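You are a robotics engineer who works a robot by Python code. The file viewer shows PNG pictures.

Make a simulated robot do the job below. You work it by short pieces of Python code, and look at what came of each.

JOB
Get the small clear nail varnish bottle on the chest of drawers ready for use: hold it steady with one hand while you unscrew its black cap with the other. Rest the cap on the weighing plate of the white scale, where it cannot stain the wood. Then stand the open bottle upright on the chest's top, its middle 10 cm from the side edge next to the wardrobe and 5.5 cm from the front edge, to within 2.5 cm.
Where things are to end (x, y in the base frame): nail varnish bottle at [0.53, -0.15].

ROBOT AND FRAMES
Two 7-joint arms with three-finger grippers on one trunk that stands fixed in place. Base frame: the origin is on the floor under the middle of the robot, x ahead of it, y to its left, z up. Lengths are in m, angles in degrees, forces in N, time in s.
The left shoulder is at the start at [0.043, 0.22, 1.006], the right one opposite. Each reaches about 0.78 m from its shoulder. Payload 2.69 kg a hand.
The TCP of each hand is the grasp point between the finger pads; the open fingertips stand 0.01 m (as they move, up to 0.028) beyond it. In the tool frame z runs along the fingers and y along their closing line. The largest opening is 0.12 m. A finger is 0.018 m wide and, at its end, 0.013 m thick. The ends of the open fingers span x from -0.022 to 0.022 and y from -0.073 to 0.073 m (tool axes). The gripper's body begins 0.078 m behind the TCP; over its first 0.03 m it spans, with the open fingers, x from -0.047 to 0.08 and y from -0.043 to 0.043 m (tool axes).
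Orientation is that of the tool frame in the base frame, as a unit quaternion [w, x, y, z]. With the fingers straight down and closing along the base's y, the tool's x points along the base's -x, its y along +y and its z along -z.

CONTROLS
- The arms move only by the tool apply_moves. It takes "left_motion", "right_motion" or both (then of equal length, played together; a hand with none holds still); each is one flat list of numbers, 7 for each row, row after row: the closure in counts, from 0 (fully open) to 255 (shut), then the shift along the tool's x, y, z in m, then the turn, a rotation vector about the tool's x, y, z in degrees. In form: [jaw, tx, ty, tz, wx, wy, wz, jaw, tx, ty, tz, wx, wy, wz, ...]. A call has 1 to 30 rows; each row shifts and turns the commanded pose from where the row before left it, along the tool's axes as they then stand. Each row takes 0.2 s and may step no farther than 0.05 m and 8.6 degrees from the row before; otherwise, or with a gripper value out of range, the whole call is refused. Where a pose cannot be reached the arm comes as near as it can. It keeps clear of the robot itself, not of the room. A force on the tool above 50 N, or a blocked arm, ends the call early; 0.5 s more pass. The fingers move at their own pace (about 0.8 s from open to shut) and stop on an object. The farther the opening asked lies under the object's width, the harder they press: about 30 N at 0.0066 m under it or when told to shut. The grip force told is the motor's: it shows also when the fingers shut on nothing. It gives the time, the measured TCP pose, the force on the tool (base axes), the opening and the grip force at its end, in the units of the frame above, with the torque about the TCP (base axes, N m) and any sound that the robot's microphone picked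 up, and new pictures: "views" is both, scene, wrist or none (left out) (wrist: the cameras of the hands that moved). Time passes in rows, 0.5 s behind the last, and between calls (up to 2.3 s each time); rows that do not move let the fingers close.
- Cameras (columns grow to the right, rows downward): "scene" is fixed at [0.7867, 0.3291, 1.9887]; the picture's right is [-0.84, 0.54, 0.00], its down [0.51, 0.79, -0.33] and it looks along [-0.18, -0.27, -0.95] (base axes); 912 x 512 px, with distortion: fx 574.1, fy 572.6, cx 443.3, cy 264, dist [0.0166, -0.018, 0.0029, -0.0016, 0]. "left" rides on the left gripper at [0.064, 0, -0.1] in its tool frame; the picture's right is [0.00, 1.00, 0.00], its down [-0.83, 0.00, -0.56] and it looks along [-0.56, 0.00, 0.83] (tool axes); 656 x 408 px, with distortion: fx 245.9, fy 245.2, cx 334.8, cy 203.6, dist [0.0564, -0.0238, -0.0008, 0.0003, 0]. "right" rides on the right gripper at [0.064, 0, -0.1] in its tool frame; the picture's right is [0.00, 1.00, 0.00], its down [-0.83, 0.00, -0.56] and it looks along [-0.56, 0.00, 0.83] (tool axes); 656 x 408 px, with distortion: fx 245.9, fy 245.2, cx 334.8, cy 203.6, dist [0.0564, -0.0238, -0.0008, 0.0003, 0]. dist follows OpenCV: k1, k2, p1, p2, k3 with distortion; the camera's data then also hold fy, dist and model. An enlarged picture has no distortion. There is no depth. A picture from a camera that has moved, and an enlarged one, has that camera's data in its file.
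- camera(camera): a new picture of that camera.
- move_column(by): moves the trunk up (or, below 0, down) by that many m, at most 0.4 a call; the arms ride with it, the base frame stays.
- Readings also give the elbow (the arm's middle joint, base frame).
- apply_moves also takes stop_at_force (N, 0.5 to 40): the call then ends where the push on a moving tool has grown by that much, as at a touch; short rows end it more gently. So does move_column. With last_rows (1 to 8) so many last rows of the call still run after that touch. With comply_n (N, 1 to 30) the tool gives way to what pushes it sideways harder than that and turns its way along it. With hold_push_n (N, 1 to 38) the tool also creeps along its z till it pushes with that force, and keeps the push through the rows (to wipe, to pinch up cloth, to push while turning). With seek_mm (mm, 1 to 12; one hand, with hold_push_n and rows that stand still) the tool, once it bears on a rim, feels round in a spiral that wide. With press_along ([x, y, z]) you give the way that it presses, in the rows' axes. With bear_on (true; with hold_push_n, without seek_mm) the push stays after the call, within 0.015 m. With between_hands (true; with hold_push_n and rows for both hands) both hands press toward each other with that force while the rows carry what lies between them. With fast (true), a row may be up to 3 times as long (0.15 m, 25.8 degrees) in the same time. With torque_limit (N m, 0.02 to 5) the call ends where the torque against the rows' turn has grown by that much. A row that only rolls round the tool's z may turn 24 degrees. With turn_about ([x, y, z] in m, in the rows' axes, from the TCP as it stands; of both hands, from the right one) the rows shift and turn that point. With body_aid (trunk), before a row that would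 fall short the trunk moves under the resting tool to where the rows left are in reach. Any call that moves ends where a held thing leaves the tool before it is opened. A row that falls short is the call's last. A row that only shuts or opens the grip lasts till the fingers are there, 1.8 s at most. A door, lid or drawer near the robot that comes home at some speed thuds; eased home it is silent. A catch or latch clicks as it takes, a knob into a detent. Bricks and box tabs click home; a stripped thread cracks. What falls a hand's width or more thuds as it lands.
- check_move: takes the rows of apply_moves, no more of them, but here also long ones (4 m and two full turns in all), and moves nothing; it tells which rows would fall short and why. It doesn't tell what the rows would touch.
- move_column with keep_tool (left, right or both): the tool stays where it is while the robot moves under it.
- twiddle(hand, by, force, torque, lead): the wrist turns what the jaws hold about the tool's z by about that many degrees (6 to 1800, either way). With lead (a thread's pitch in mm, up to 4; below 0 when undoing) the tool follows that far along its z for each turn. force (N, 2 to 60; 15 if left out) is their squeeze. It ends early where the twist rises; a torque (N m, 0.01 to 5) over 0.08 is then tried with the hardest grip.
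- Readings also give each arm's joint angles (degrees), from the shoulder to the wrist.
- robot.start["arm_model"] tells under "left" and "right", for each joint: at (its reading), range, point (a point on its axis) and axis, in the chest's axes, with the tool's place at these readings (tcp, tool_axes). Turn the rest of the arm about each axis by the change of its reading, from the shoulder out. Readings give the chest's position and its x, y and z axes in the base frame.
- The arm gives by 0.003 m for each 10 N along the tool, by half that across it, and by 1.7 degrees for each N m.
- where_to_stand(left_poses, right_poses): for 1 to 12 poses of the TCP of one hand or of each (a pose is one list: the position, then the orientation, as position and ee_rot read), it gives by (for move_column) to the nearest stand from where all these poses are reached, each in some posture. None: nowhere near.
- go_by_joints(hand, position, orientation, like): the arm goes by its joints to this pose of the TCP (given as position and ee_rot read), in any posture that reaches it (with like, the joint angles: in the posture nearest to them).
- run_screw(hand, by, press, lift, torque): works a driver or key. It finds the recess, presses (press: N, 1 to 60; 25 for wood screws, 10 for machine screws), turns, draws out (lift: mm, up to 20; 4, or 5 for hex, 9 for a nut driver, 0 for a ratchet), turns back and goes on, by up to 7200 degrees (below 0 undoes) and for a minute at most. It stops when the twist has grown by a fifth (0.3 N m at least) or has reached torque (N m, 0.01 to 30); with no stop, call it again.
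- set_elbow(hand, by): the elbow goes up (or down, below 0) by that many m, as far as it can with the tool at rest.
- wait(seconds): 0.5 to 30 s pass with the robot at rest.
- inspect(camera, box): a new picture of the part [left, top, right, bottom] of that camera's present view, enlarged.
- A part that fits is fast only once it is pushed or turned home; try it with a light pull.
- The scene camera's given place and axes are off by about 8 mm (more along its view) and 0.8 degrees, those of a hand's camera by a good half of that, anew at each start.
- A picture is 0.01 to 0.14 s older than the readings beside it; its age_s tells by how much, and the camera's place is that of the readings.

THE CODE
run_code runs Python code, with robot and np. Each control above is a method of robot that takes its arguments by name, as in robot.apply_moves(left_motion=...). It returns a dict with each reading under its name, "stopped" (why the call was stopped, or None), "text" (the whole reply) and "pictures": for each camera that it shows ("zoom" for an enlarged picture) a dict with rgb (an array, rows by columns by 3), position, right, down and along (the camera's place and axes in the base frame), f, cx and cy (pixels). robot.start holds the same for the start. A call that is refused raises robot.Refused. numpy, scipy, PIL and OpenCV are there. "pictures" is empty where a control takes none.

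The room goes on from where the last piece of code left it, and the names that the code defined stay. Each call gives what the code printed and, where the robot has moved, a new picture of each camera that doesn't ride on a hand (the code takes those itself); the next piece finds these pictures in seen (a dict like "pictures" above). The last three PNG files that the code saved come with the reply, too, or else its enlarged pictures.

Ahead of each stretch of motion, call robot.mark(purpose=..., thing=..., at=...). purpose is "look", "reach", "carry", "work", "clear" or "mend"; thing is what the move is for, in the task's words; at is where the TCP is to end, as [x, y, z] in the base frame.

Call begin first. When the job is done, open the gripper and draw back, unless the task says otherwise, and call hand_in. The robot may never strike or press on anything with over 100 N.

Request:
begin()

```text
The code runs in /workdir/runs/start0.
time: 0.0
left_position: [0.371, 0.1639, 1.1294]
left_ee_rot: [0.001, 0.0, 1.0, 0.0]
left_force: [0.7, 0.2, -0.4]
left_torque: [-0.01, -0.02, -0.02]
left_grip_width: 0.1199
left_gripper_force: 0.0
left_joint angles: [169.6, 27.4, 71.2, 74.8, -43.6, -112.4, 48.3]
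left_elbow: [0.1952, 0.3301, 1.2278]
right_position: [0.3488, -0.2091, 1.1192]
right_ee_rot: [0.0, 0.0, 1.0, 0.0]
right_force: [-0.5, -0.3, 0.2]
right_torque: [-0.01, 0.02, 0.0]
right_grip_width: 0.1197
right_gripper_force: 0.0
right_joint angles: [169.6, 37.7, 74.8, 84.3, -46.3, -114.8, 50.4]
right_elbow: [0.1803, -0.3772, 1.2091]
trunk travel left (down, up): [-0.374, 0.064]
chest position: [0.0232, 0.0006, 1.0131]
chest axes: [[0.9252, -0.0002, -0.3796], [0.0002, 1.0, 0.0], [0.3796, -0.0001, 0.9252]]
at 0 s; pictures: scene
```

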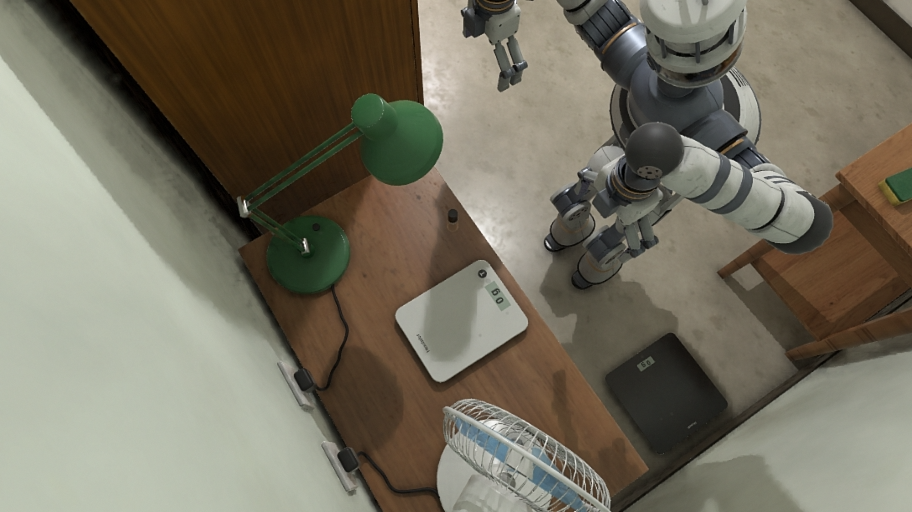

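```python
import json
from PIL import Image
print(robot.start.keys())
print(robot.start["arm_model"])
print(robot.start["text"])
def save(p,name,s=1):
    im=Image.fromarray(np.asarray(p['rgb']).astype('uint8'))
    if s!=1: im=im.resize((int(im.width*s),int(im.height*s)),Image.LANCZOS)
    im.save(name)
z=robot.inspect(camera="scene",box=[410,185,500,245]); save(z['pictures']['zoom'],'z.png')
print({k:v for k,v in z['pictures']['zoom'].items() if k!='rgb'})
l=robot.camera(camera="left"); r=robot.camera(camera="right")
save(l['pictures']['left'],'l.png',1.5); save(r['pictures']['right'],'r.png',1.5)
print({k:v for k,v in l['pictures']['left'].items() if k!='rgb'})
```

```text
dict_keys(['stopped', 'text', 'time', 'left_position', 'left_ee_rot', 'left_force', 'left_torque', 'left_grip_width', 'left_gripper_force', 'left_joint angles', 'left_elbow', 'right_position', 'right_ee_rot', 'right_force', 'right_torque', 'right_grip_width', 'right_gripper_force', 'right_joint angles', 'right_elbow', 'trunk travel left (down, up)', 'chest position', 'chest axes', 'pictures', 'arm_model'])
{'left': {'at': [169.6, 27.45, 71.16, 74.78, -43.56, -112.4, 48.28], 'range': [[-66.0, 170.0], [-23.0, 147.0], [-147.0, 147.0], [2.0, 144.0], [-164.0, 164.0], [-115.0, 115.0], [-172.0, 172.0]], 'point': [[0.02, 0.1542, 0.0], [0.02, 0.2202, 0.0], [0.034, 0.2605, 0.0763], [0.0779, 0.3307, 0.2647], [0.1158, 0.2902, 0.3362], [0.1934, 0.1642, 0.4435], [0.2143, 0.1642, 0.3927]], 'axis': [[0.0, -1.0, 0.0], [-0.9836, 0.0, 0.1806], [-0.1603, -0.461, -0.8728], [0.904, 0.2865, -0.3173], [-0.4245, 0.6894, -0.587], [-0.6899, -0.6661, -0.2833], [-0.3803, 0.0005, 0.9249]], 'slides': [False, False, False, False, False, False, False], 'tcp': [0.2772, 0.1641, 0.2397], 'tool_axes': [[-0.9249, -0.0007, -0.3803], [-0.0005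, 1.0, -0.0007], [0.3803, -0.0005, -0.9249]]}, 'right': {'at': [169.6, 37.74, 74.82, 84.34, -46.31, -114.79, 50.38], 'range': [[-66.0, 170.0], [-23.0, 147.0], [-147.0, 147.0], [2.0, 144.0], [-164.0, 164.0], [-115.0, 115.0], [-172.0, 172.0]], 'point': [[0.02, -0.1542, 0.0], [0.02, -0.2202, 0.0], [0.0325, -0.2737, 0.0679], [0.0719, -0.3769, 0.2416], [0.1073, -0.3361, 0.3143], [0.1761, -0.2083, 0.4254], [0.197, -0.2083, 0.3745]], 'axis': [[0.0, -1.0, 0.0], [0.9836, 0.0, -0.1806], [0.1428, -0.6121, 0.7778], [-0.9203, 0.2071, 0.3319], [0.3765, 0.6991, 0.6078], [0.7125, -0.6379, 0.2924], [0.3797, 0.0, -0.9251]], 'slides': [False, False, False, False, False, False, False], 'tcp': [0.2598, -0.2083, 0.2215], 'tool_axes': [[-0.9251, 0.0002, -0.3797], [0.0002, 1.0, 0.0001], [0.3797, 0.0, -0.9251]]}}
time: 0.0
left_position: [0.371, 0.1639, 1.1294]
left_ee_rot: [0.001, 0.0, 1.0, 0.0]
left_force: [0.7, 0.2, -0.4]
left_torque: [-0.01, -0.02, -0.02]
left_grip_width: 0.1199
left_gripper_force: 0.0
left_joint angles: [169.6, 27.4, 71.2, 74.8, -43.6, -112.4, 48.3]
left_elbow: [0.1952, 0.3301, 1.2278]
right_position: [0.3488, -0.2091, 1.1192]
right_ee_rot: [0.0, 0.0, 1.0, 0.0]
right_force: [-0.5, -0.3, 0.2]
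right_torque: [-0.01, 0.02, 0.0]
right_grip_width: 0.1197
right_gripper_force: 0.0
right_joint angles: [169.6, 37.7, 74.8, 84.3, -46.3, -114.8, 50.4]
right_elbow: [0.1803, -0.3772, 1.2091]
trunk travel left (down, up): [-0.374, 0.064]
chest position: [0.0232, 0.0006, 1.0131]
chest axes: [[0.9252, -0.0002, -0.3796], [0.0002, 1.0, 0.0], [0.3796, -0.0001, 0.9252]]
{'position': array([0.7867, 0.3291, 1.9887]), 'right': array([-0.84  ,  0.5426,  0.    ]), 'down': array([ 0.513 ,  0.794 , -0.3262]), 'along': array([-0.177 , -0.274 , -0.9453]), 'f': 4895.8, 'cx': 356.0, 'cy': 676.4, 'age_s': 0.043}
{'position': array([0.307 , 0.1641, 1.2297]), 'right': array([3.5e-03, 1.0e+00, 3.0e-04]), 'down': array([ 0.831 , -0.003 ,  0.5561]), 'along': array([ 0.5561, -0.0017, -0.831 ]), 'f': 245.9, 'cx': 334.8, 'cy': 203.6, 'fy': 245.2, 'dist': array([ 0.0564, -0.0238, -0.0008,  0.0003,  0.    ]), 'model': 'radial', 'age_s': 0.037}
at 0 s; pictures: z.png, l.png, r.png
```

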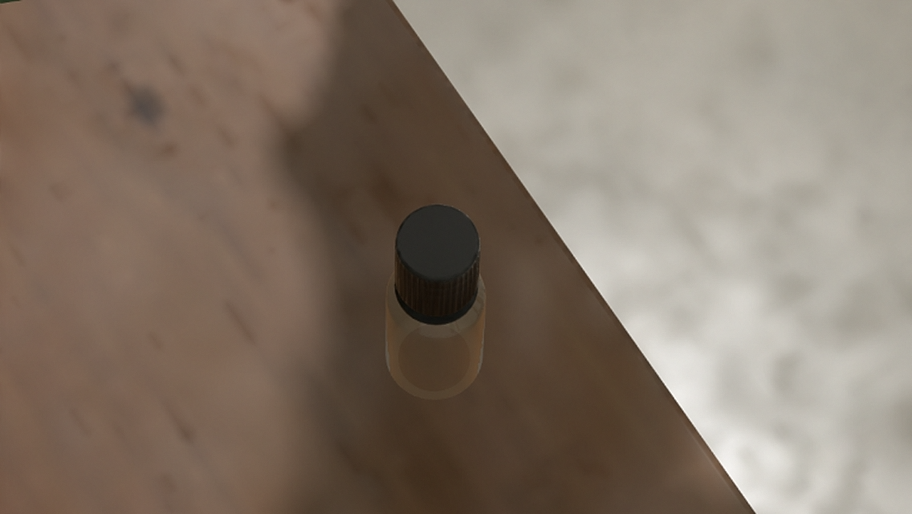

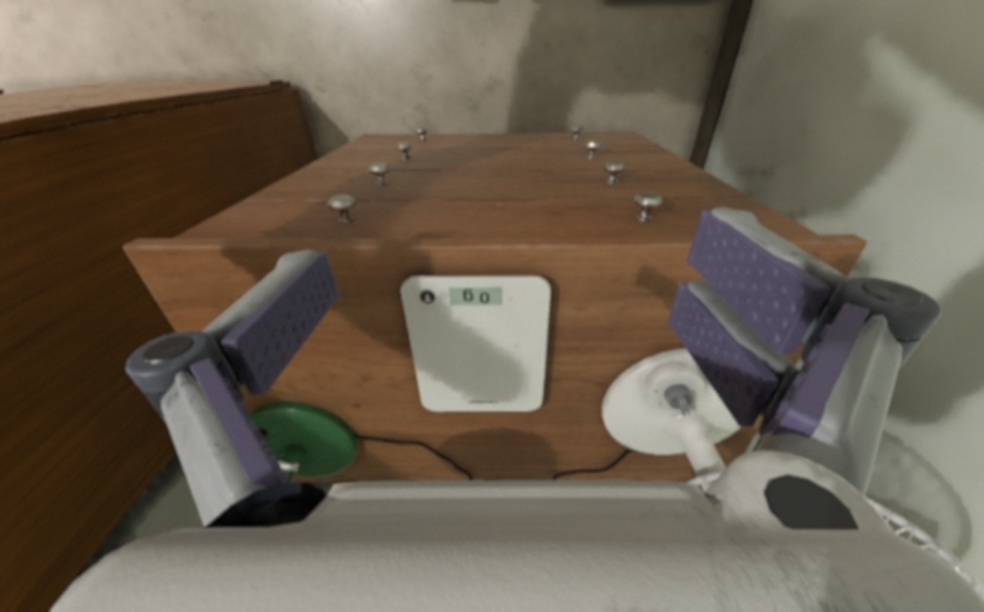

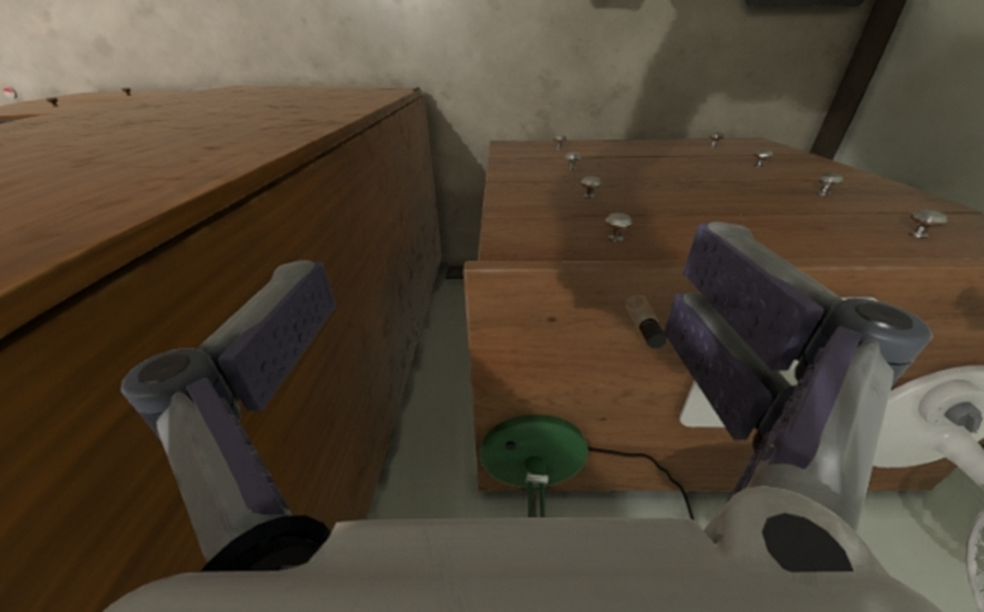

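```python
import cv2
from scipy.spatial.transform import Rotation as Rot
from scipy.optimize import least_squares
def ray(p,u,v):
    if 'dist' in p and p['dist'] is not None:
        K=np.array([[p['f'],0,p['cx']],[0,p.get('fy',p['f']),p['cy']],[0,0,1]])
        x,y=cv2.undistortPoints(np.array([[[u,v]]],float),K,np.array(p['dist'],float))[0,0]
    else:
        x=(u-p['cx'])/p['f']; y=(v-p['cy'])/p['f']
    d=x*np.array(p['right'])+y*np.array(p['down'])+np.array(p['along'])
    return np.array(p['position']),d/np.linalg.norm(d)
def proj(p,X):
    X=np.atleast_2d(X)-np.array(p['position'])
    c=np.stack([X@np.array(p['right']),X@np.array(p['down']),X@np.array(p['along'])],1)
    K=np.array([[p['f'],0,p['cx']],[0,p.get('fy',p['f']),p['cy']],[0,0,1]])
    d=np.array(p['dist'],float) if 'dist' in p else np.zeros(5)
    return cv2.projectPoints(c,np.zeros(3),np.zeros(3),K,d)[0][:,0]
def tri(*rs):
    A=np.zeros((3,3));b=np.zeros(3)
    for o,d in rs:
        M=np.eye(3)-np.outer(d,d);A+=M;b+=M@o
    X=np.linalg.solve(A,b)
    return X.round(4),[round(float(np.linalg.norm(np.cross(X-o,d))),4) for o,d in rs]
def onz(r,z):
    o,d=r; return (o+d*(z-o[2])/d[2]).round(4)
S0=robot.start['pictures']['scene']; Z0=z['pictures']['zoom']; L0=l['pictures']['left']; R0=r['pictures']['right']
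print(tri(ray(Z0,437,242),ray(R0,657/1.5,340/1.5)))
print(tri(ray(Z0,434,357),ray(R0,637/1.5,304/1.5)))
print('front right corner', tri(ray(L0,123/1.5,245/1.5),ray(R0,465/1.5,267/1.5)))
print('front left corner', tri(ray(L0,866/1.5,241/1.5),ray(S0,648,469)))
print('back right corner', tri(ray(R0,479/1.5,491/1.5),ray(S0,239,249)))
zr=robot.inspect(camera="right",box=[380,170,490,240])['pictures']['zoom']; save(zr,'zr.png')
z2=robot.inspect(camera="scene",box=[220,70,580,400])['pictures']['zoom']; save(z2,'z2.png')
z3=robot.inspect(camera="scene",box=[420,0,720,300])['pictures']['zoom']; save(z3,'z3.png')
```

```text
(array([ 0.515 , -0.0566,  0.9354]), [0.0001, 0.0001])
(array([ 0.516 , -0.0554,  0.8697]), [0.0006, 0.0006])
front right corner (array([ 0.4817, -0.2502,  0.8476]), [0.0003, 0.0003])
front left corner (array([0.4746, 0.5437, 0.8609]), [0.0008, 0.0008])
back right corner (array([ 0.9143, -0.2509,  0.8638]), [0.005, 0.005])
at 0 s; pictures: zr.png, z2.png, z3.png
```

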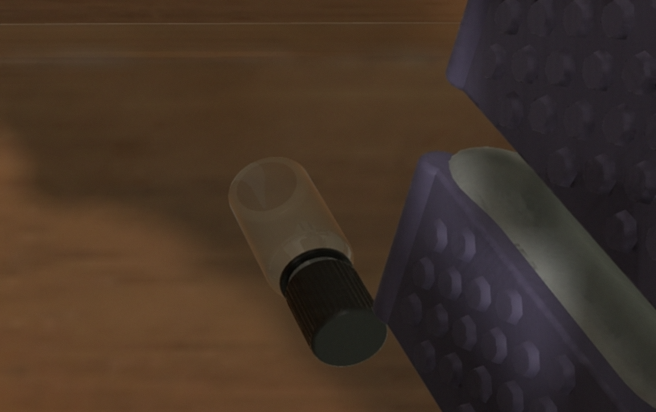

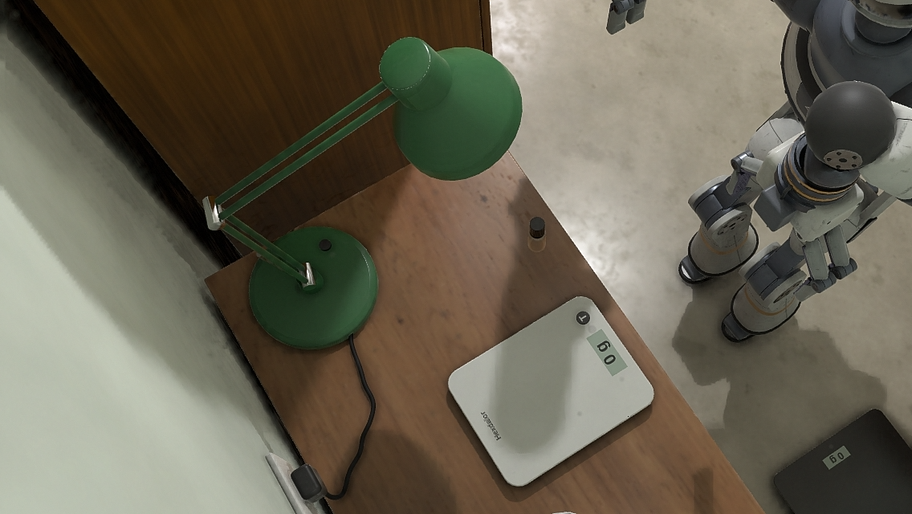

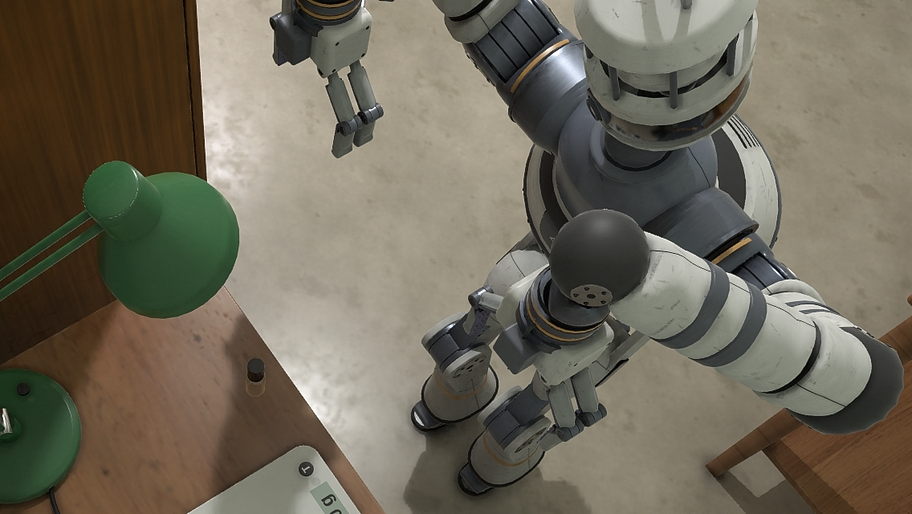

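```python
def ony(r,y):
    o,d=r; return (o+d*(y-o[1])/d[1]).round(4)
def onx(r,x):
    o,d=r; return (o+d*(x-o[0])/d[0]).round(4)
print('cap top',tri(ray(Z0,437,242),ray(zr,350,338)))
print('bottle bottom',tri(ray(Z0,434,355),ray(zr,268,189)))
print('lamp pivot',tri(ray(z2,307,275),ray(R0,537/1.5,479/1.5),ray(L0,288/1.5,467/1.5)))
print('lamp switch',tri(ray(z2,325,244),ray(R0,510/1.5,446/1.5)))
for y in (-0.19,-0.17,-0.15,-0.13):
    print(y,'elbow',ony(ray(z2,213,213),y),'head top',ony(ray(z2,405,63),y),'joint',ony(ray(z2,392,92),y),'shade ctr',ony(ray(z2,458,113),y), 'r',64/z2['f']*np.linalg.norm(ony(ray(z2,458,113),y)-z2['position']))
print('scale button',tri(ray(z2,583,317),ray(L0,427/1.5,297/1.5)))
for uv in [(583,293),(658,397),(516,490),(444,380)]: print(onz(ray(z2,*uv),0.88))
for uv in [(400,275),(552,275),(543,411),(422,411)]: print(onz(ray(L0,uv[0]/1.5,uv[1]/1.5),0.88))
print('wardrobe foot',onz(ray(R0,422/1.5,90/1.5),0.0),onz(ray(L0,292/1.5,84/1.5),0.0),tri(ray(R0,417/1.5,89/1.5),ray(L0,277/1.5,82/1.5)))
z4=robot.inspect(camera="scene",box=[560,110,720,270])['pictures']['zoom']; save(z4,'z4.png')
z5=robot.inspect(camera="scene",box=[440,0,560,100])['pictures']['zoom']; save(z5,'z5.png')
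z6=robot.inspect(camera="scene",box=[380,245,545,395])['pictures']['zoom']; save(z6,'z6.png')
```

```text
cap top (array([ 0.5155, -0.0563,  0.9367]), [0.0004, 0.0004])
bottle bottom (array([ 0.5155, -0.0564,  0.8686]), [0.0007, 0.0007])
lamp pivot (array([ 0.801 , -0.1563,  0.9092]), [0.01, 0.0018, 0.0095])
lamp switch (array([ 0.756 , -0.1991,  0.8869]), [0.0039, 0.0039])
-0.19 elbow [ 0.8469 -0.19    1.1148] head top [ 0.597 -0.19   1.192] joint [ 0.6184 -0.19    1.1554] shade ctr [ 0.5439 -0.19    1.0454] r 0.07921841101158444
-0.17 elbow [ 0.8446 -0.17    1.1485] head top [ 0.6043 -0.17    1.2227] joint [ 0.6249 -0.17    1.1875] shade ctr [ 0.5533 -0.17    1.0817] r 0.07616822946033185
-0.15 elbow [ 0.8423 -0.15    1.1822] head top [ 0.6116 -0.15    1.2534] joint [ 0.6314 -0.15    1.2196] shade ctr [ 0.5627 -0.15    1.1181] r 0.07311191392047382
-0.13 elbow [ 0.84   -0.13    1.2158] head top [ 0.6189 -0.13    1.2841] joint [ 0.6379 -0.13    1.2517] shade ctr [ 0.572  -0.13    1.1544] r 0.0700633109337359
scale button (array([0.5254, 0.0751, 0.8874]), [0.0057, 0.0057])
[0.5046 0.0399 0.88  ]
[0.5033 0.2075 0.88  ]
[0.7176 0.2077 0.88  ]
[0.72   0.0412 0.88  ]
[0.5012 0.0535 0.88  ]
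[0.5016 0.2173 0.88  ]
[0.7202 0.22   0.88  ]
[0.7192 0.0504 0.88  ]
wardrobe foot [ 0.3702 -0.4351  0.    ] [ 0.3789 -0.4258  0.    ] (array([ 0.3681, -0.4388,  0.052 ]), [0.0036, 0.0036])
at 0 s; pictures: z4.png, z5.png, z6.png
```

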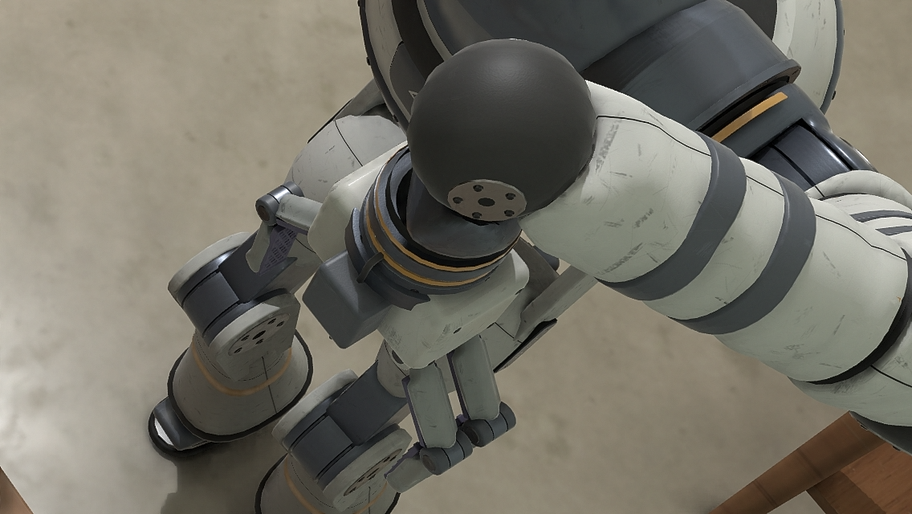

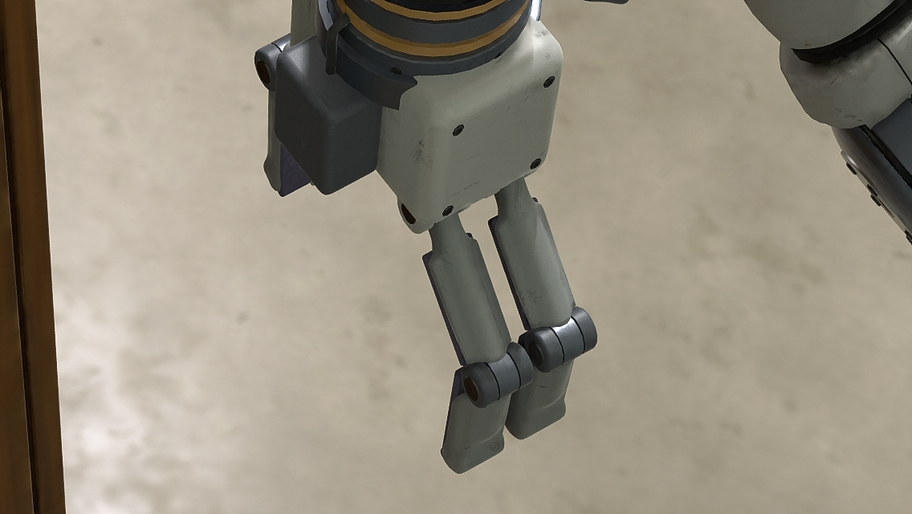

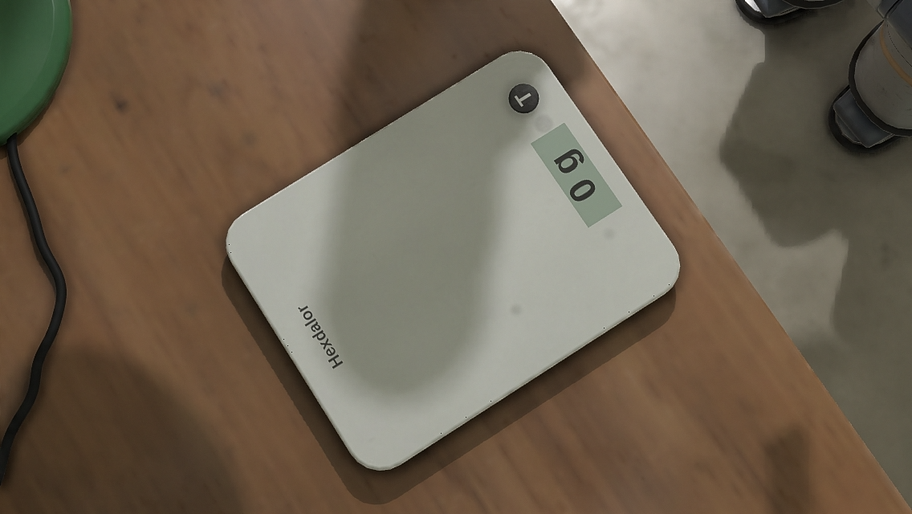

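```python
print('knob',tri(ray(L0,341/1.5,203/1.5),ray(R0,618/1.5,221/1.5)))
def q2R(q): return Rot.from_quat([q[1],q[2],q[3],q[0]])
def R2q(R):
    q=R.as_quat(); return [float(q[3]),float(q[0]),float(q[1]),float(q[2])]
DOWN=q2R([0,0,1,0])
def Rside(yaw,pitch=90): return Rot.from_euler('z',yaw,degrees=True)*Rot.from_euler('y',-pitch,degrees=True)*DOWN
def Rdown(yaw): return Rot.from_euler('z',yaw,degrees=True)*DOWN
print(Rside(15).as_matrix().round(3))
def P(p,R): return [float(a) for a in p]+R2q(R)
rp=[P([0.507,-0.058,0.885],Rside(15)),P([0.522,-0.151,0.885],Rside(10)),P([0.46,0.02,0.92],Rside(30)),P([0.44,-0.075,0.89],Rside(15))]
for x in (0.56,0.58,0.60,0.62,0.64):
    print(x,robot.where_to_stand(left_poses=[P([x,0.13,0.915],Rdown(0)),P([x,0.13,0.95],Rdown(0)),P([0.465,0.025,0.97],Rdown(0)),P([0.465,0.025,1.03],Rdown(0))],right_poses=rp)['text'])
print(robot.where_to_stand(right_poses=rp)['text'])
```

```text
knob (array([ 0.4696, -0.0518,  0.738 ]), [0.0005, 0.0005])
[[-0.    -0.259  0.966]
 [-0.     0.966  0.259]
 [-1.     0.    -0.   ]]
0.56 by: None
0.58 by: None
0.6 by: None
0.62 by: None
0.64 by: None
by: 0.0
at 0 s; pictures: scene
```

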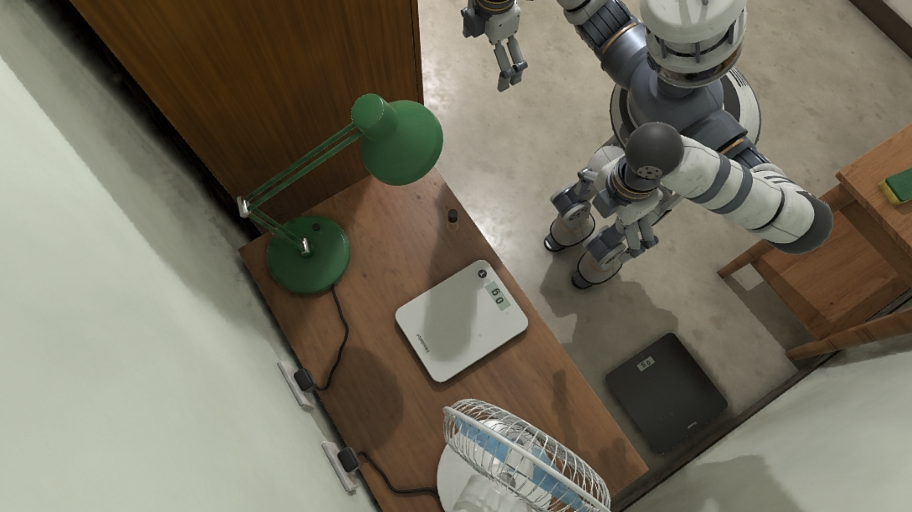

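```python
for x in (0.54,0.56,0.58,0.60,0.62,0.64):
    print(x,robot.where_to_stand(left_poses=[P([x,0.14,0.915],Rdown(0))])['text'], robot.where_to_stand(left_poses=[P([x,0.14,0.95],Rdown(0))])['text'])
for p in ([0.465,0.025,0.97],[0.465,0.025,1.03],[0.42,0.0,0.97],[0.42,0.0,1.03]):
    print(p,robot.where_to_stand(left_poses=[P(p,Rdown(0))])['text'])
AM=robot.start['arm_model']
def fk(h,q,st,full=False):
    m=AM[h]; pts=np.array(m['point']+[m['tcp']],float); ax=np.array(m['axis'],float); T=np.array(m['tool_axes'],float)
    for i in range(7):
        Rm=Rot.from_rotvec(ax[i]/np.linalg.norm(ax[i])*np.radians(q[i]-m['at'][i])).as_matrix()
        pts[i+1:]=(pts[i+1:]-pts[i])@Rm.T+pts[i]; ax[i+1:]=ax[i+1:]@Rm.T; T=T@Rm.T
    C=np.array(st['chest axes']); c=np.array(st['chest position'])
    pts=pts@C+c; T=T@C
    return (pts if full else pts[-1]),T.T
st=robot.start
for h in ('left','right'):
    p,T=fk(h,st[h+'_joint angles'],st,True); print(p.round(3)); print(T.round(3))
    print(np.linalg.norm(p[3]-p[1]),np.linalg.norm(p[5]-p[3]))
```

```text
0.54 by: 0.0 by: 0.0
0.56 by: None by: None
0.58 by: None by: None
0.6 by: None by: None
0.62 by: None by: None
0.64 by: None by: None
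[0.465, 0.025, 0.97] by: 0.0
[0.465, 0.025, 1.03] by: 0.0
[0.42, 0.0, 0.97] by: 0.0
[0.42, 0.0, 1.03] by: 0.0
[[0.042 0.155 1.006]
 [0.042 0.221 1.006]
 [0.084 0.261 1.071]
 [0.196 0.331 1.229]
 [0.258 0.29  1.28 ]
 [0.37  0.164 1.35 ]
 [0.37  0.164 1.295]
 [0.371 0.164 1.13 ]]
[[-1.     0.     0.001]
 [ 0.     1.     0.001]
 [-0.001  0.001 -1.   ]]
0.29263262968045556 0.27025557721582255
[[ 0.042 -0.154  1.006]
 [ 0.042 -0.22   1.006]
 [ 0.079 -0.273  1.064]
 [ 0.181 -0.376  1.209]
 [ 0.242 -0.335  1.263]
 [ 0.348 -0.208  1.34 ]
 [ 0.348 -0.208  1.285]
 [ 0.348 -0.208  1.119]]
[[-1.     0.001 -0.   ]
 [ 0.001  1.    -0.   ]
 [ 0.    -0.    -1.   ]]
0.29262040642909337 0.27031111104071676
at 0 s; pictures: scene
```

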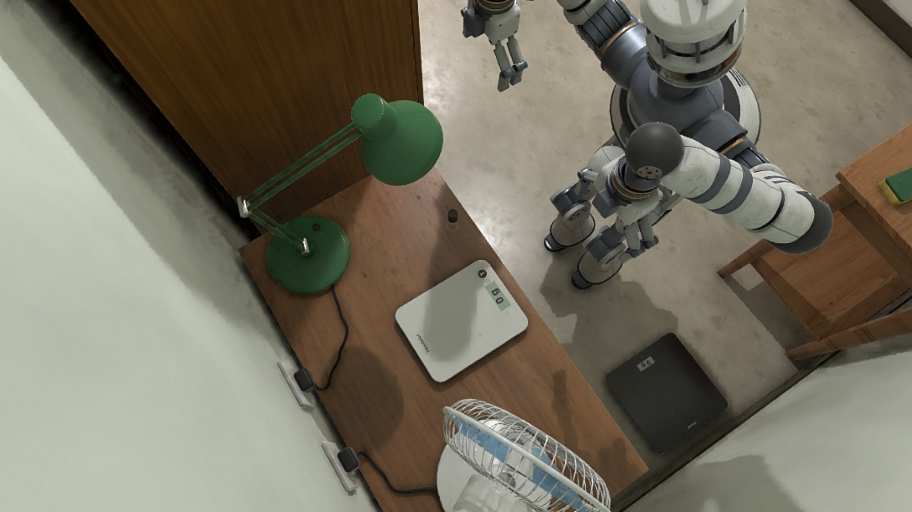

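```python
def row(p0,R0_,p1,R1,jaw):
    return [float(jaw)]+list(R0_.inv().apply(np.array(p1)-np.array(p0)))+list((R0_.inv()*R1).as_rotvec(degrees=True))
def pose(h,s=None):
    s=s or st
    return np.array(s[h+'_position'],float),q2R(s[h+'_ee_rot'])
def chk(h,wps):
    p,R=pose(h); rows=[]
    for p1,R1 in wps:
        rows+=row(p,R,p1,R1,0); p,R=np.array(p1),R1
    return robot.check_move(**{h+'_motion':[float(a) for a in rows]})
for x,t in ((0.56,0),(0.57,0),(0.58,0),(0.59,0),(0.59,5),(0.60,8),(0.60,10),(0.61,12)):
    c=chk('left',[([0.44,0.02,1.03],Rdown(0)),([x,0.145,0.95],Rside(0,t)),([x,0.145,0.915],Rside(0,t))])
    print(x,t,c['text'])
print(c.keys())
c=chk('right',[([0.39,-0.13,0.98],Rside(8,55)),([0.44,-0.075,0.89],Rside(15)),([0.507,-0.058,0.885],Rside(15)),([0.5,-0.05,0.91],Rside(15)),([0.43,0.01,0.91],Rside(35)),([0.522,-0.151,0.91],Rside(10)),([0.522,-0.151,0.885],Rside(10)),([0.43,-0.165,0.9],Rside(10))])
print(c['text'])
```

```text
0.56 0 every row is in reach
0.57 0 every row is in reach
0.58 0 left hand would fall short: row 2 (row 2: the arm is stretched; short by 0.009 m and 0.0 degrees; another posture of the arm reaches the last pose; with body_aid the robot looks for a place from which the rows are in reach)
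0.59 0 left hand would fall short: row 2, 3 (row 2: the arm is stretched; short by 0.028 m and 0.0 degrees; no clear posture reaches the last pose from here; it does with the tool turned by [0.0, -15.0, 0.0] degrees about the base axes; with body_aid the robot looks for a place from which the rows are in reach)
0.59 5 every row is in reach
0.6 8 every row is in reach
0.6 10 every row is in reach
0.61 12 every row is in reach
dict_keys(['stopped', 'text', 'every row is in reach', 'pictures'])
right hand would fall short: row 1, 2, 3, 4, 5, 6, 7, 8 (row 1: joint 4 at its end (1 is at the shoulder); short by 0.016 m and 6.0 degrees; the last pose is in reach with the trunk moved by 0.05 m; with body_aid the robot looks for a place from which the rows are in reach)
at 0 s; pictures: scene
```

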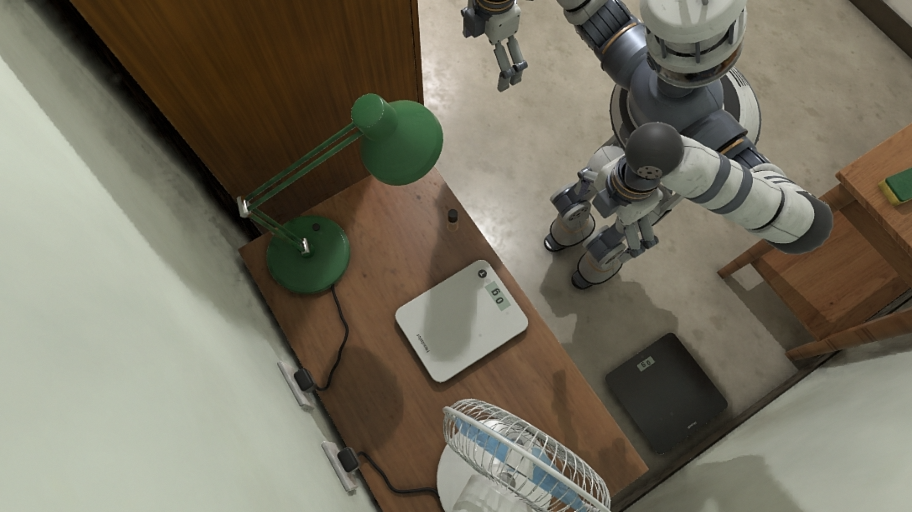

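```python
for j4 in (100,120,130,140,144):
    q=list(st['right_joint angles']); q[3]=j4; p,_=fk('right',q,st,True); print(j4,np.linalg.norm(p[5]-p[1]).round(3))
def ik(h,p,R,q0,w=1e-5,s=None):
    s=s or st
    rg=np.array(AM[h]['range']); q0=np.clip(np.array(q0,float),rg[:,0]+.01,rg[:,1]-.01)
    def f(q):
        pp,T=fk(h,q,s)
        return np.r_[(pp-p),0.2*(Rot.from_matrix(T)*R.inv()).as_rotvec(),w*(q-q0)]
    r=least_squares(f,q0,bounds=(rg[:,0],rg[:,1]))
    return r.x,np.linalg.norm(r.fun[:6])
rng=np.random.default_rng(0)
for p,R in (([0.507,-0.058,0.885],Rside(15)),([0.44,-0.075,0.89],Rside(15)),([0.522,-0.151,0.885],Rside(10))):
    print(p)
    rg=np.array(AM['right']['range'])
    for k in range(8):
        q0=st['right_joint angles'] if k==0 else rng.uniform(rg[:,0],rg[:,1])
        q,e=ik('right',np.array(p),R,q0)
        if e<0.002 or k==0: print(q.round(0),round(e,4),fk('right',q,st,True)[0][3].round(3))
```

```text
100 0.404
120 0.33
130 0.289
140 0.246
144 0.228
[0.507, -0.058, 0.885]
[ 151.  -16.   21.  127. -164.  -91.  172.] 0.0215 [ 0.275 -0.128  1.157]
[  45.   24.  136.  128.  -25.   55. -131.] 0.0 [ 0.167 -0.319  0.76 ]
[148.  -8.  19. 128.   3.  92. -11.] 0.0 [ 0.291 -0.169  1.15 ]
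[112.  34.  62. 128. -21.  82. -68.] 0.0 [ 0.297 -0.363  0.993]
[  59.   33.  120.  128.  -27.   62. -113.] 0.0 [ 0.207 -0.359  0.809]
[103.  38.  73. 128. -23.  79. -77.] 0.0 [ 0.284 -0.376  0.956]
[0.44, -0.075, 0.89]
[ 150.  -14.   25.  142. -164. -106.  172.] 0.0182 [ 0.278 -0.137  1.158]
[ -66.  144. -124.  142.  -25.   95.  -69.] 0.0 [ 0.291 -0.372  0.997]
[  25.   15.  147.  142.  -23.   53. -151.] 0.0 [ 0.077 -0.282  0.722]
[ 131.   22.   39.  142.  164. -103.  131.] 0.0 [ 0.311 -0.314  1.072]
[0.522, -0.151, 0.885]
[  53.   48.  147.  129. -164.  -50.   44.] 0.0564 [ 0.167 -0.426  0.84 ]
[ 92.  55.  86. 129. 153. -67.  99.] 0.0 [ 0.22  -0.441  0.936]
[  40.   35.  147.  129.  -19.   50. -127.] 0.0 [ 0.141 -0.376  0.779]
[118.  49.  55. 129. 155. -75. 117.] 0.0 [ 0.252 -0.423  1.01 ]
[ -66.  130. -120.  129.  -25.   74.  -66.] 0.0 [ 0.247 -0.428  0.997]
[145.  17.  17. 129. -14.  90. -24.] 0.0 [ 0.294 -0.297  1.133]
at 0 s; pictures: none, as the robot has not moved
```

```python
from scipy.interpolate import CubicSpline, PchipInterpolator
from scipy.spatial.transform import RotationSpline, Slerp
def path(p0,R0_,wps,n=None,vmax=0.03,wmax=7.5):
    Ps=np.array([p0]+[w[0] for w in wps],float); Rs=[R0_]+[w[1] for w in wps]
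    d=[max(np.linalg.norm(Ps[i+1]-Ps[i])/vmax,np.degrees((Rs[i].inv()*Rs[i+1]).magnitude())/wmax,0.05) for i in range(len(wps))]
    t=np.r_[0,np.cumsum(d)]
    fp=PchipInterpolator(t,Ps)
    rv=np.array([(R*R0_.inv()).as_rotvec() for R in Rs]); fr=PchipInterpolator(t,rv)
    def samp(n):
        u=np.arange(1,n+1)/n; s=(0.35*u+0.65*(3*u**2-2*u**3))*t[-1]
        return [(fp(a),Rot.from_rotvec(fr(a))*R0_) for a in s]
    if n: return samp(n)
    for n in range(2,80):
        o=samp(n); pp=[(np.array(p0),R0_)]+o
        if all(np.linalg.norm(pp[i+1][0]-pp[i][0])<=vmax and np.degrees((pp[i][1].inv()*pp[i+1][1]).magnitude())<=wmax for i in range(n)): return o
def torows(p,R,ps,jaw):
    rows=[]; jaw=np.broadcast_to(jaw,len(ps))
    for (p1,R1),j in zip(ps,jaw):
        rows+=row(p,R,p1,R1,round(float(j))); p,R=p1,R1
    return [float(a) for a in rows]
def Rdir(yaw,pitch,roll=0): return Rside(yaw,pitch)*Rot.from_euler('z',roll,degrees=True)
p0,Rr0=pose('right')
res=[]
for w1,y1,pt1 in (([0.40,-0.125,0.96],50,45),([0.40,-0.11,0.95],60,50),([0.40,-0.10,0.95],70,55),([0.39,-0.09,0.95],75,50),([0.41,-0.11,0.94],60,60),([0.39,-0.07,0.96],80,65)):
    ps=path(p0,Rr0,[(w1,Rdir(y1,pt1,y1*0.6)),([0.46,-0.08,0.91],Rside(25,80)),([0.506,-0.06,0.89],Rside(20))],wmax=8.4)
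    q=np.array(st['right_joint angles']); mx=0
    for p,R in ps:
        q,e=ik('right',p,R,q); mx=max(mx,e)
    print(w1,y1,pt1,len(ps),q.round(0),round(mx,4))
    if len(ps)>30: ps=path(p0,Rr0,[(w1,Rdir(y1,pt1,y1*0.6)),([0.46,-0.08,0.91],Rside(25,80)),([0.506,-0.06,0.89],Rside(20))],n=30)
    print('   ',robot.check_move(right_motion=torows(p0,Rr0,ps,0))['text'])
```

```text
[0.4, -0.125, 0.96] 50 45 19 [  49.   32.  147.  127. -164.  -46.   29.] 0.0475
    right hand would fall short: row 13, 14, 15, 19 (row 13: joint 4 at its end (1 is at the shoulder); short by 0.011 m and 7.0 degrees; another posture of the arm reaches the last pose; with body_aid the robot looks for a place from which the rows are in reach)
[0.4, -0.11, 0.95] 60 50 21 [  49.   32.  147.  127. -164.  -46.   29.] 0.0475
    right hand would fall short: row 15, 16, 19, 20, 21 (row 15: joint 4 at its end (1 is at the shoulder); short by 0.008 m and 6.0 degrees; another posture of the arm reaches the last pose; with body_aid the robot looks for a place from which the rows are in reach)
[0.4, -0.1, 0.95] 70 55 23 [  49.   32.  147.  127. -164.  -46.   29.] 0.0475
    right hand would fall short: row 17, 20, 21, 22, 23 (row 17: joint 4 at its end (1 is at the shoulder); short by 0.008 m and 7.0 degrees; another posture of the arm reaches the last pose; with body_aid the robot looks for a place from which the rows are in reach)
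[0.39, -0.09, 0.95] 75 50 24 [  49.   32.  147.  127. -164.  -46.   29.] 0.0475
    right hand would fall short: row 17, 18, 21, 22, 23, 24 (row 17: joint 4 at its end (1 is at the shoulder); short by 0.003 m and 3.0 degrees; another posture of the arm reaches the last pose; with body_aid the robot looks for a place from which the rows are in reach)
[0.41, -0.11, 0.94] 60 60 22 [  49.   32.  147.  127. -164.  -46.   29.] 0.0475
    right hand would fall short: row 16, 19, 20, 21, 22 (row 16: joint 4 at its end (1 is at the shoulder); short by 0.008 m and 8.0 degrees; another posture of the arm reaches the last pose; with body_aid the robot looks for a place from which the rows are in reach)
[0.39, -0.07, 0.96] 80 65 28 [  49.   32.  147.  127. -164.  -46.   29.] 0.0475
    right hand would fall short: row 21, 24, 25, 26, 27, 28 (row 21: joint 4 at its end (1 is at the shoulder); short by 0.007 m and 6.0 degrees; another posture of the arm reaches the last pose; with body_aid the robot looks for a place from which the rows are in reach)
at 0 s; pictures: scene
```

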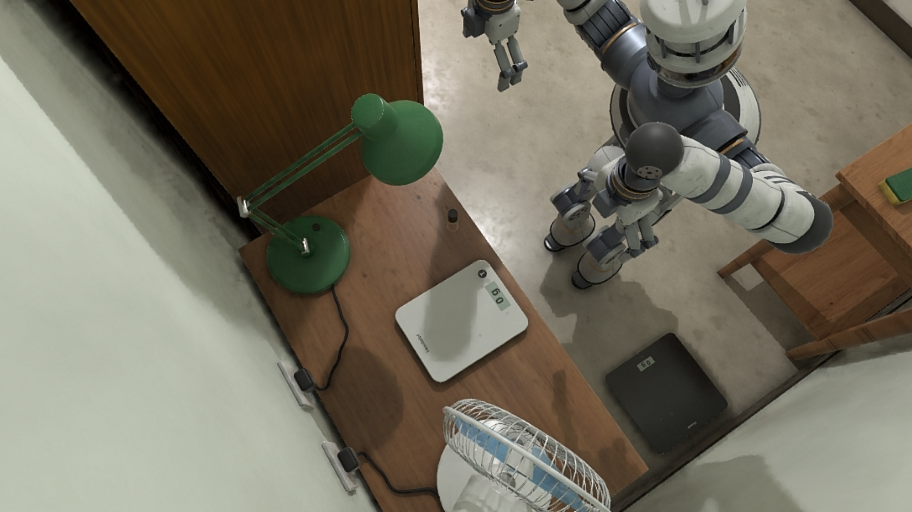

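```python
q0=np.array(st['right_joint angles'])
PG=np.array([0.45,-0.085,0.91]); RG=Rside(28,82)
for seed in ([95,45,80,138,-25,85,-85],[60,35,120,138,-27,65,-113],[125,30,50,138,-20,90,-50]):
    qg,e=ik('right',PG,RG,seed); print('goal',qg.round(0),round(e,4))
    ps=[]
    for s in np.linspace(0,1,30)[1:]:
        q=q0+(qg-q0)*s; pp,T=fk('right',q,st,True); ps.append((pp[-1],Rot.from_matrix(T)))
        if len(ps)%4==1: print('  ',round(s,2),pp[-1].round(3),T[:,2].round(2),'elbow',pp[3].round(2),q[4:].round(0))
    ps.append((np.array([0.506,-0.06,0.89]),Rside(20)))
    print('   ',robot.check_move(right_motion=torows(p0,Rr0,ps,0))['text'])
```

```text
goal [103.  58.  81. 144. -10.  58. -88.] 0.0004
   0.03 [ 0.358 -0.188  1.103] [ 0.    0.08 -1.  ] elbow [ 0.19 -0.38  1.2 ] [ -45. -109.   46.]
   0.17 [ 0.38  -0.108  1.052] [-0.01  0.41 -0.91] elbow [ 0.21 -0.39  1.17] [-40. -85.  26.]
   0.31 [ 0.387 -0.038  1.025] [-0.02  0.7  -0.72] elbow [ 0.23 -0.4   1.14] [-35. -61.   7.]
   0.45 [0.394 0.009 1.018] [ 0.03  0.89 -0.45] elbow [ 0.24 -0.41  1.1 ] [-30. -37. -12.]
   0.59 [0.41  0.027 1.016] [ 0.19  0.96 -0.19] elbow [ 0.24 -0.42  1.07] [-25. -13. -31.]
   0.72 [0.433 0.015 1.001] [ 0.43  0.9  -0.03] elbow [ 0.24 -0.43  1.03] [-20.  11. -50.]
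   0.86 [ 0.452 -0.025  0.965] [ 0.69  0.73 -0.01] elbow [ 0.23 -0.44  1.  ] [-15.  35. -69.]
   1.0 [ 0.45  -0.085  0.91 ] [ 0.87  0.47 -0.14] elbow [ 0.22 -0.45  0.97] [-10.  58. -88.]
    every row is in reach
goal [  66.   54.  122.  144.   -0.   56. -115.] 0.0004
   0.03 [ 0.357 -0.183  1.101] [-0.01  0.09 -1.  ] elbow [ 0.19 -0.38  1.2 ] [ -45. -109.   45.]
   0.17 [ 0.367 -0.085  1.05 ] [-0.1   0.47 -0.88] elbow [ 0.23 -0.39  1.16] [-38. -85.  22.]
   0.31 [ 0.359 -0.005  1.037] [-0.17  0.78 -0.6 ] elbow [ 0.25 -0.4   1.1 ] [-32. -62.  -1.]
   0.45 [0.361 0.04  1.05 ] [-0.13  0.96 -0.24] elbow [ 0.26 -0.41  1.05] [-26. -38. -24.]
   0.59 [0.385 0.048 1.062] [0.08 0.99 0.07] elbow [ 0.26 -0.41  1.  ] [-19. -14. -47.]
   0.72 [0.423 0.024 1.047] [0.39 0.9  0.21] elbow [ 0.24 -0.42  0.95] [-13.   9. -69.]
   0.86 [ 0.453 -0.024  0.993] [0.7  0.71 0.13] elbow [ 0.22 -0.43  0.91] [ -7.  33. -92.]
   1.0 [ 0.45  -0.085  0.91 ] [ 0.87  0.47 -0.14] elbow [ 0.19 -0.44  0.88] [  -0.   56. -115.]
    every row is in reach
goal [141.  45.  40. 144. -18.  65. -58.] 0.0004
   0.03 [ 0.359 -0.19   1.105] [ 0.02  0.06 -1.  ] elbow [ 0.18 -0.38  1.21] [ -45. -109.   47.]
   0.17 [ 0.391 -0.119  1.053] [ 0.07  0.32 -0.94] elbow [ 0.2  -0.38  1.19] [-41. -84.  32.]
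   0.31 [ 0.408 -0.056  1.015] [ 0.11  0.57 -0.82] elbow [ 0.21 -0.39  1.18] [-38. -59.  17.]
   0.45 [ 0.42  -0.01   0.991] [ 0.18  0.75 -0.63] elbow [ 0.22 -0.39  1.16] [-34. -34.   2.]
   0.59 [0.431 0.012 0.974] [ 0.3   0.85 -0.43] elbow [ 0.23 -0.4   1.14] [-30.  -9. -13.]
   0.72 [0.445 0.007 0.958] [ 0.49  0.83 -0.26] elbow [ 0.24 -0.4   1.13] [-26.  16. -28.]
   0.86 [ 0.454 -0.027  0.936] [ 0.69  0.7  -0.16] elbow [ 0.24 -0.41  1.11] [-22.  41. -43.]
   1.0 [ 0.45  -0.085  0.91 ] [ 0.87  0.47 -0.14] elbow [ 0.25 -0.41  1.09] [-18.  65. -58.]
    right hand would fall short: row 29, 30 (row 29: joint 3, 4, 5 at its end (1 is at the shoulder); short by 0.017 m and 5.0 degrees; another posture of the arm reaches the last pose; with body_aid the robot looks for a place from which the rows are in reach)
at 0 s; pictures: scene
```

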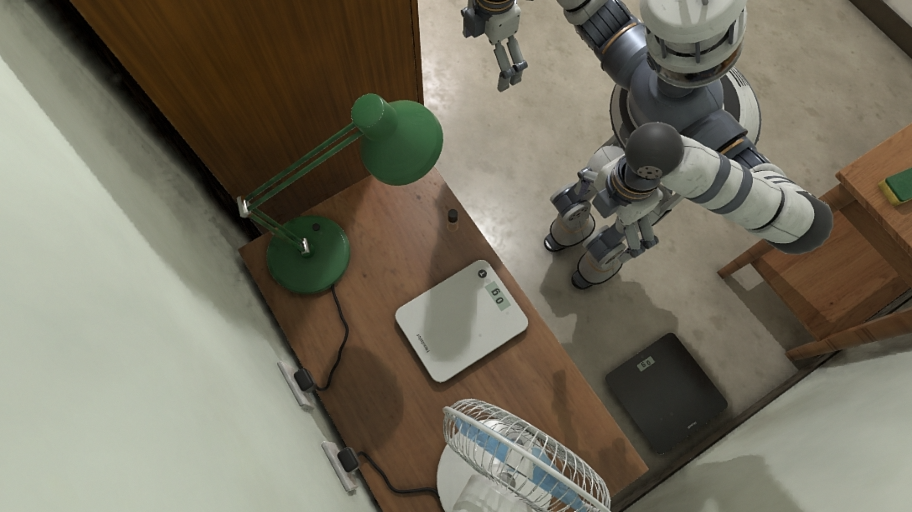

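```python
def handpts(op):
    pts=[]
    h=op/2+0.013
    for zz in (0.028,0.0,-0.03):
        for x in (-0.025,0.025): pts.append([x,h+0.006*(zz<0),zz]); pts.append([x,op/2,zz])
        for x in (-0.012,0.012): pts.append([x,-h-0.006*(zz<0),zz]); pts.append([x,-op/2,zz])
    for zz in (-0.078,-0.11,-0.15):
        for x in (-0.047,0.08):
            for y in (-0.043,0.043): pts.append([x,y,zz])
    pts+= [[-0.085,y,zz] for y in(-0.02,0.02) for zz in (-0.1,-0.15)]
    return np.array(pts)
def clear(ps,ops):
    out=[]
    for (p,R),op in zip(ps,np.broadcast_to(ops,len(ps))):
        X=R.apply(handpts(op))+p
        db=np.hypot(np.maximum(np.hypot(X[:,0]-0.5155,X[:,1]+0.056)-0.013,0),np.maximum(X[:,2]-0.938,0)).min()
        dl=np.hypot(np.maximum(np.hypot(X[:,0]-0.557,X[:,1]+0.162)-0.078,0),np.maximum(1.06-X[:,2],0)).min()
        dc=np.hypot(np.maximum(0.475-X[:,0],0),np.maximum(X[:,2]-0.865,0)).min()
        dh=np.linalg.norm(X-np.array([0.371,0.095,1.125]),axis=1).min()
        out.append([db,dl,dc,dh])
    return np.array(out).min(0).round(3)
later=[([0.47,-0.074,0.897],Rside(24,88)),([0.506,-0.06,0.893],Rside(20)),([0.49,-0.055,0.905],Rside(24)),([0.425,0.0,0.90],Rside(40)),([0.48,-0.11,0.91],Rside(22)),([0.52,-0.153,0.905],Rside(15)),([0.52,-0.153,0.89],Rside(15)),([0.46,-0.169,0.895],Rside(15))]
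later=[(np.array(p),R) for p,R in later]
cands={}
for name,PA,RA in (('a',[0.44,-0.085,0.925],Rside(40,85)),('b',[0.44,-0.10,0.92],Rside(38,86))):
  for k,seed in enumerate(([105,45,70,138,-25,65,-75],[95,45,80,138,-25,65,-85],[80,45,100,138,-25,55,-100])):
    qg,e=ik('right',np.array(PA),RA,seed); print(name,k,'goal',qg.round(0),round(e,4))
    n=22; u=np.arange(1,n+1)/n; ps=[]
    for s in u:
        pp,T=fk('right',q0+(qg-q0)*s,st); ps.append((pp,Rot.from_matrix(T)))
    cands[name,k]=qg
    print('  ymax',max(p[1] for p,_ in ps).round(3),'clear',clear(ps,np.interp(u,[0,0.5,1],[0.12,0.06,0.06])))
    print('  ',robot.check_move(right_motion=torows(p0,Rr0,ps+later,0))['text'])
```

```text
a 0 goal [116.  66.  70. 142. -20.  37. -77.] 0.0
  ymax -0.016 clear [0.015 0.009 0.046 0.131]
   every row is in reach
a 1 goal [105.  67.  81. 142. -15.  36. -85.] 0.0
  ymax -0.008 clear [0.015 0.012 0.046 0.115]
   every row is in reach
a 2 goal [ 88.  67. 101. 142.  -7.  34. -97.] 0.0
  ymax 0.002 clear [0.017 0.015 0.046 0.09 ]
   every row is in reach
b 0 goal [113.  69.  70. 142. -24.  38. -76.] 0.0
  ymax -0.025 clear [0.016 0.006 0.041 0.144]
   every row is in reach
b 1 goal [102.  70.  82. 142. -20.  36. -82.] 0.0
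  ymax -0.018 clear [0.017 0.008 0.041 0.129]
   every row is in reach
b 2 goal [ 84.  69. 102. 142. -12.  34. -94.] 0.0
  ymax -0.006 clear [0.018 0.012 0.041 0.104]
   every row is in reach
at 0 s; pictures: scene
```

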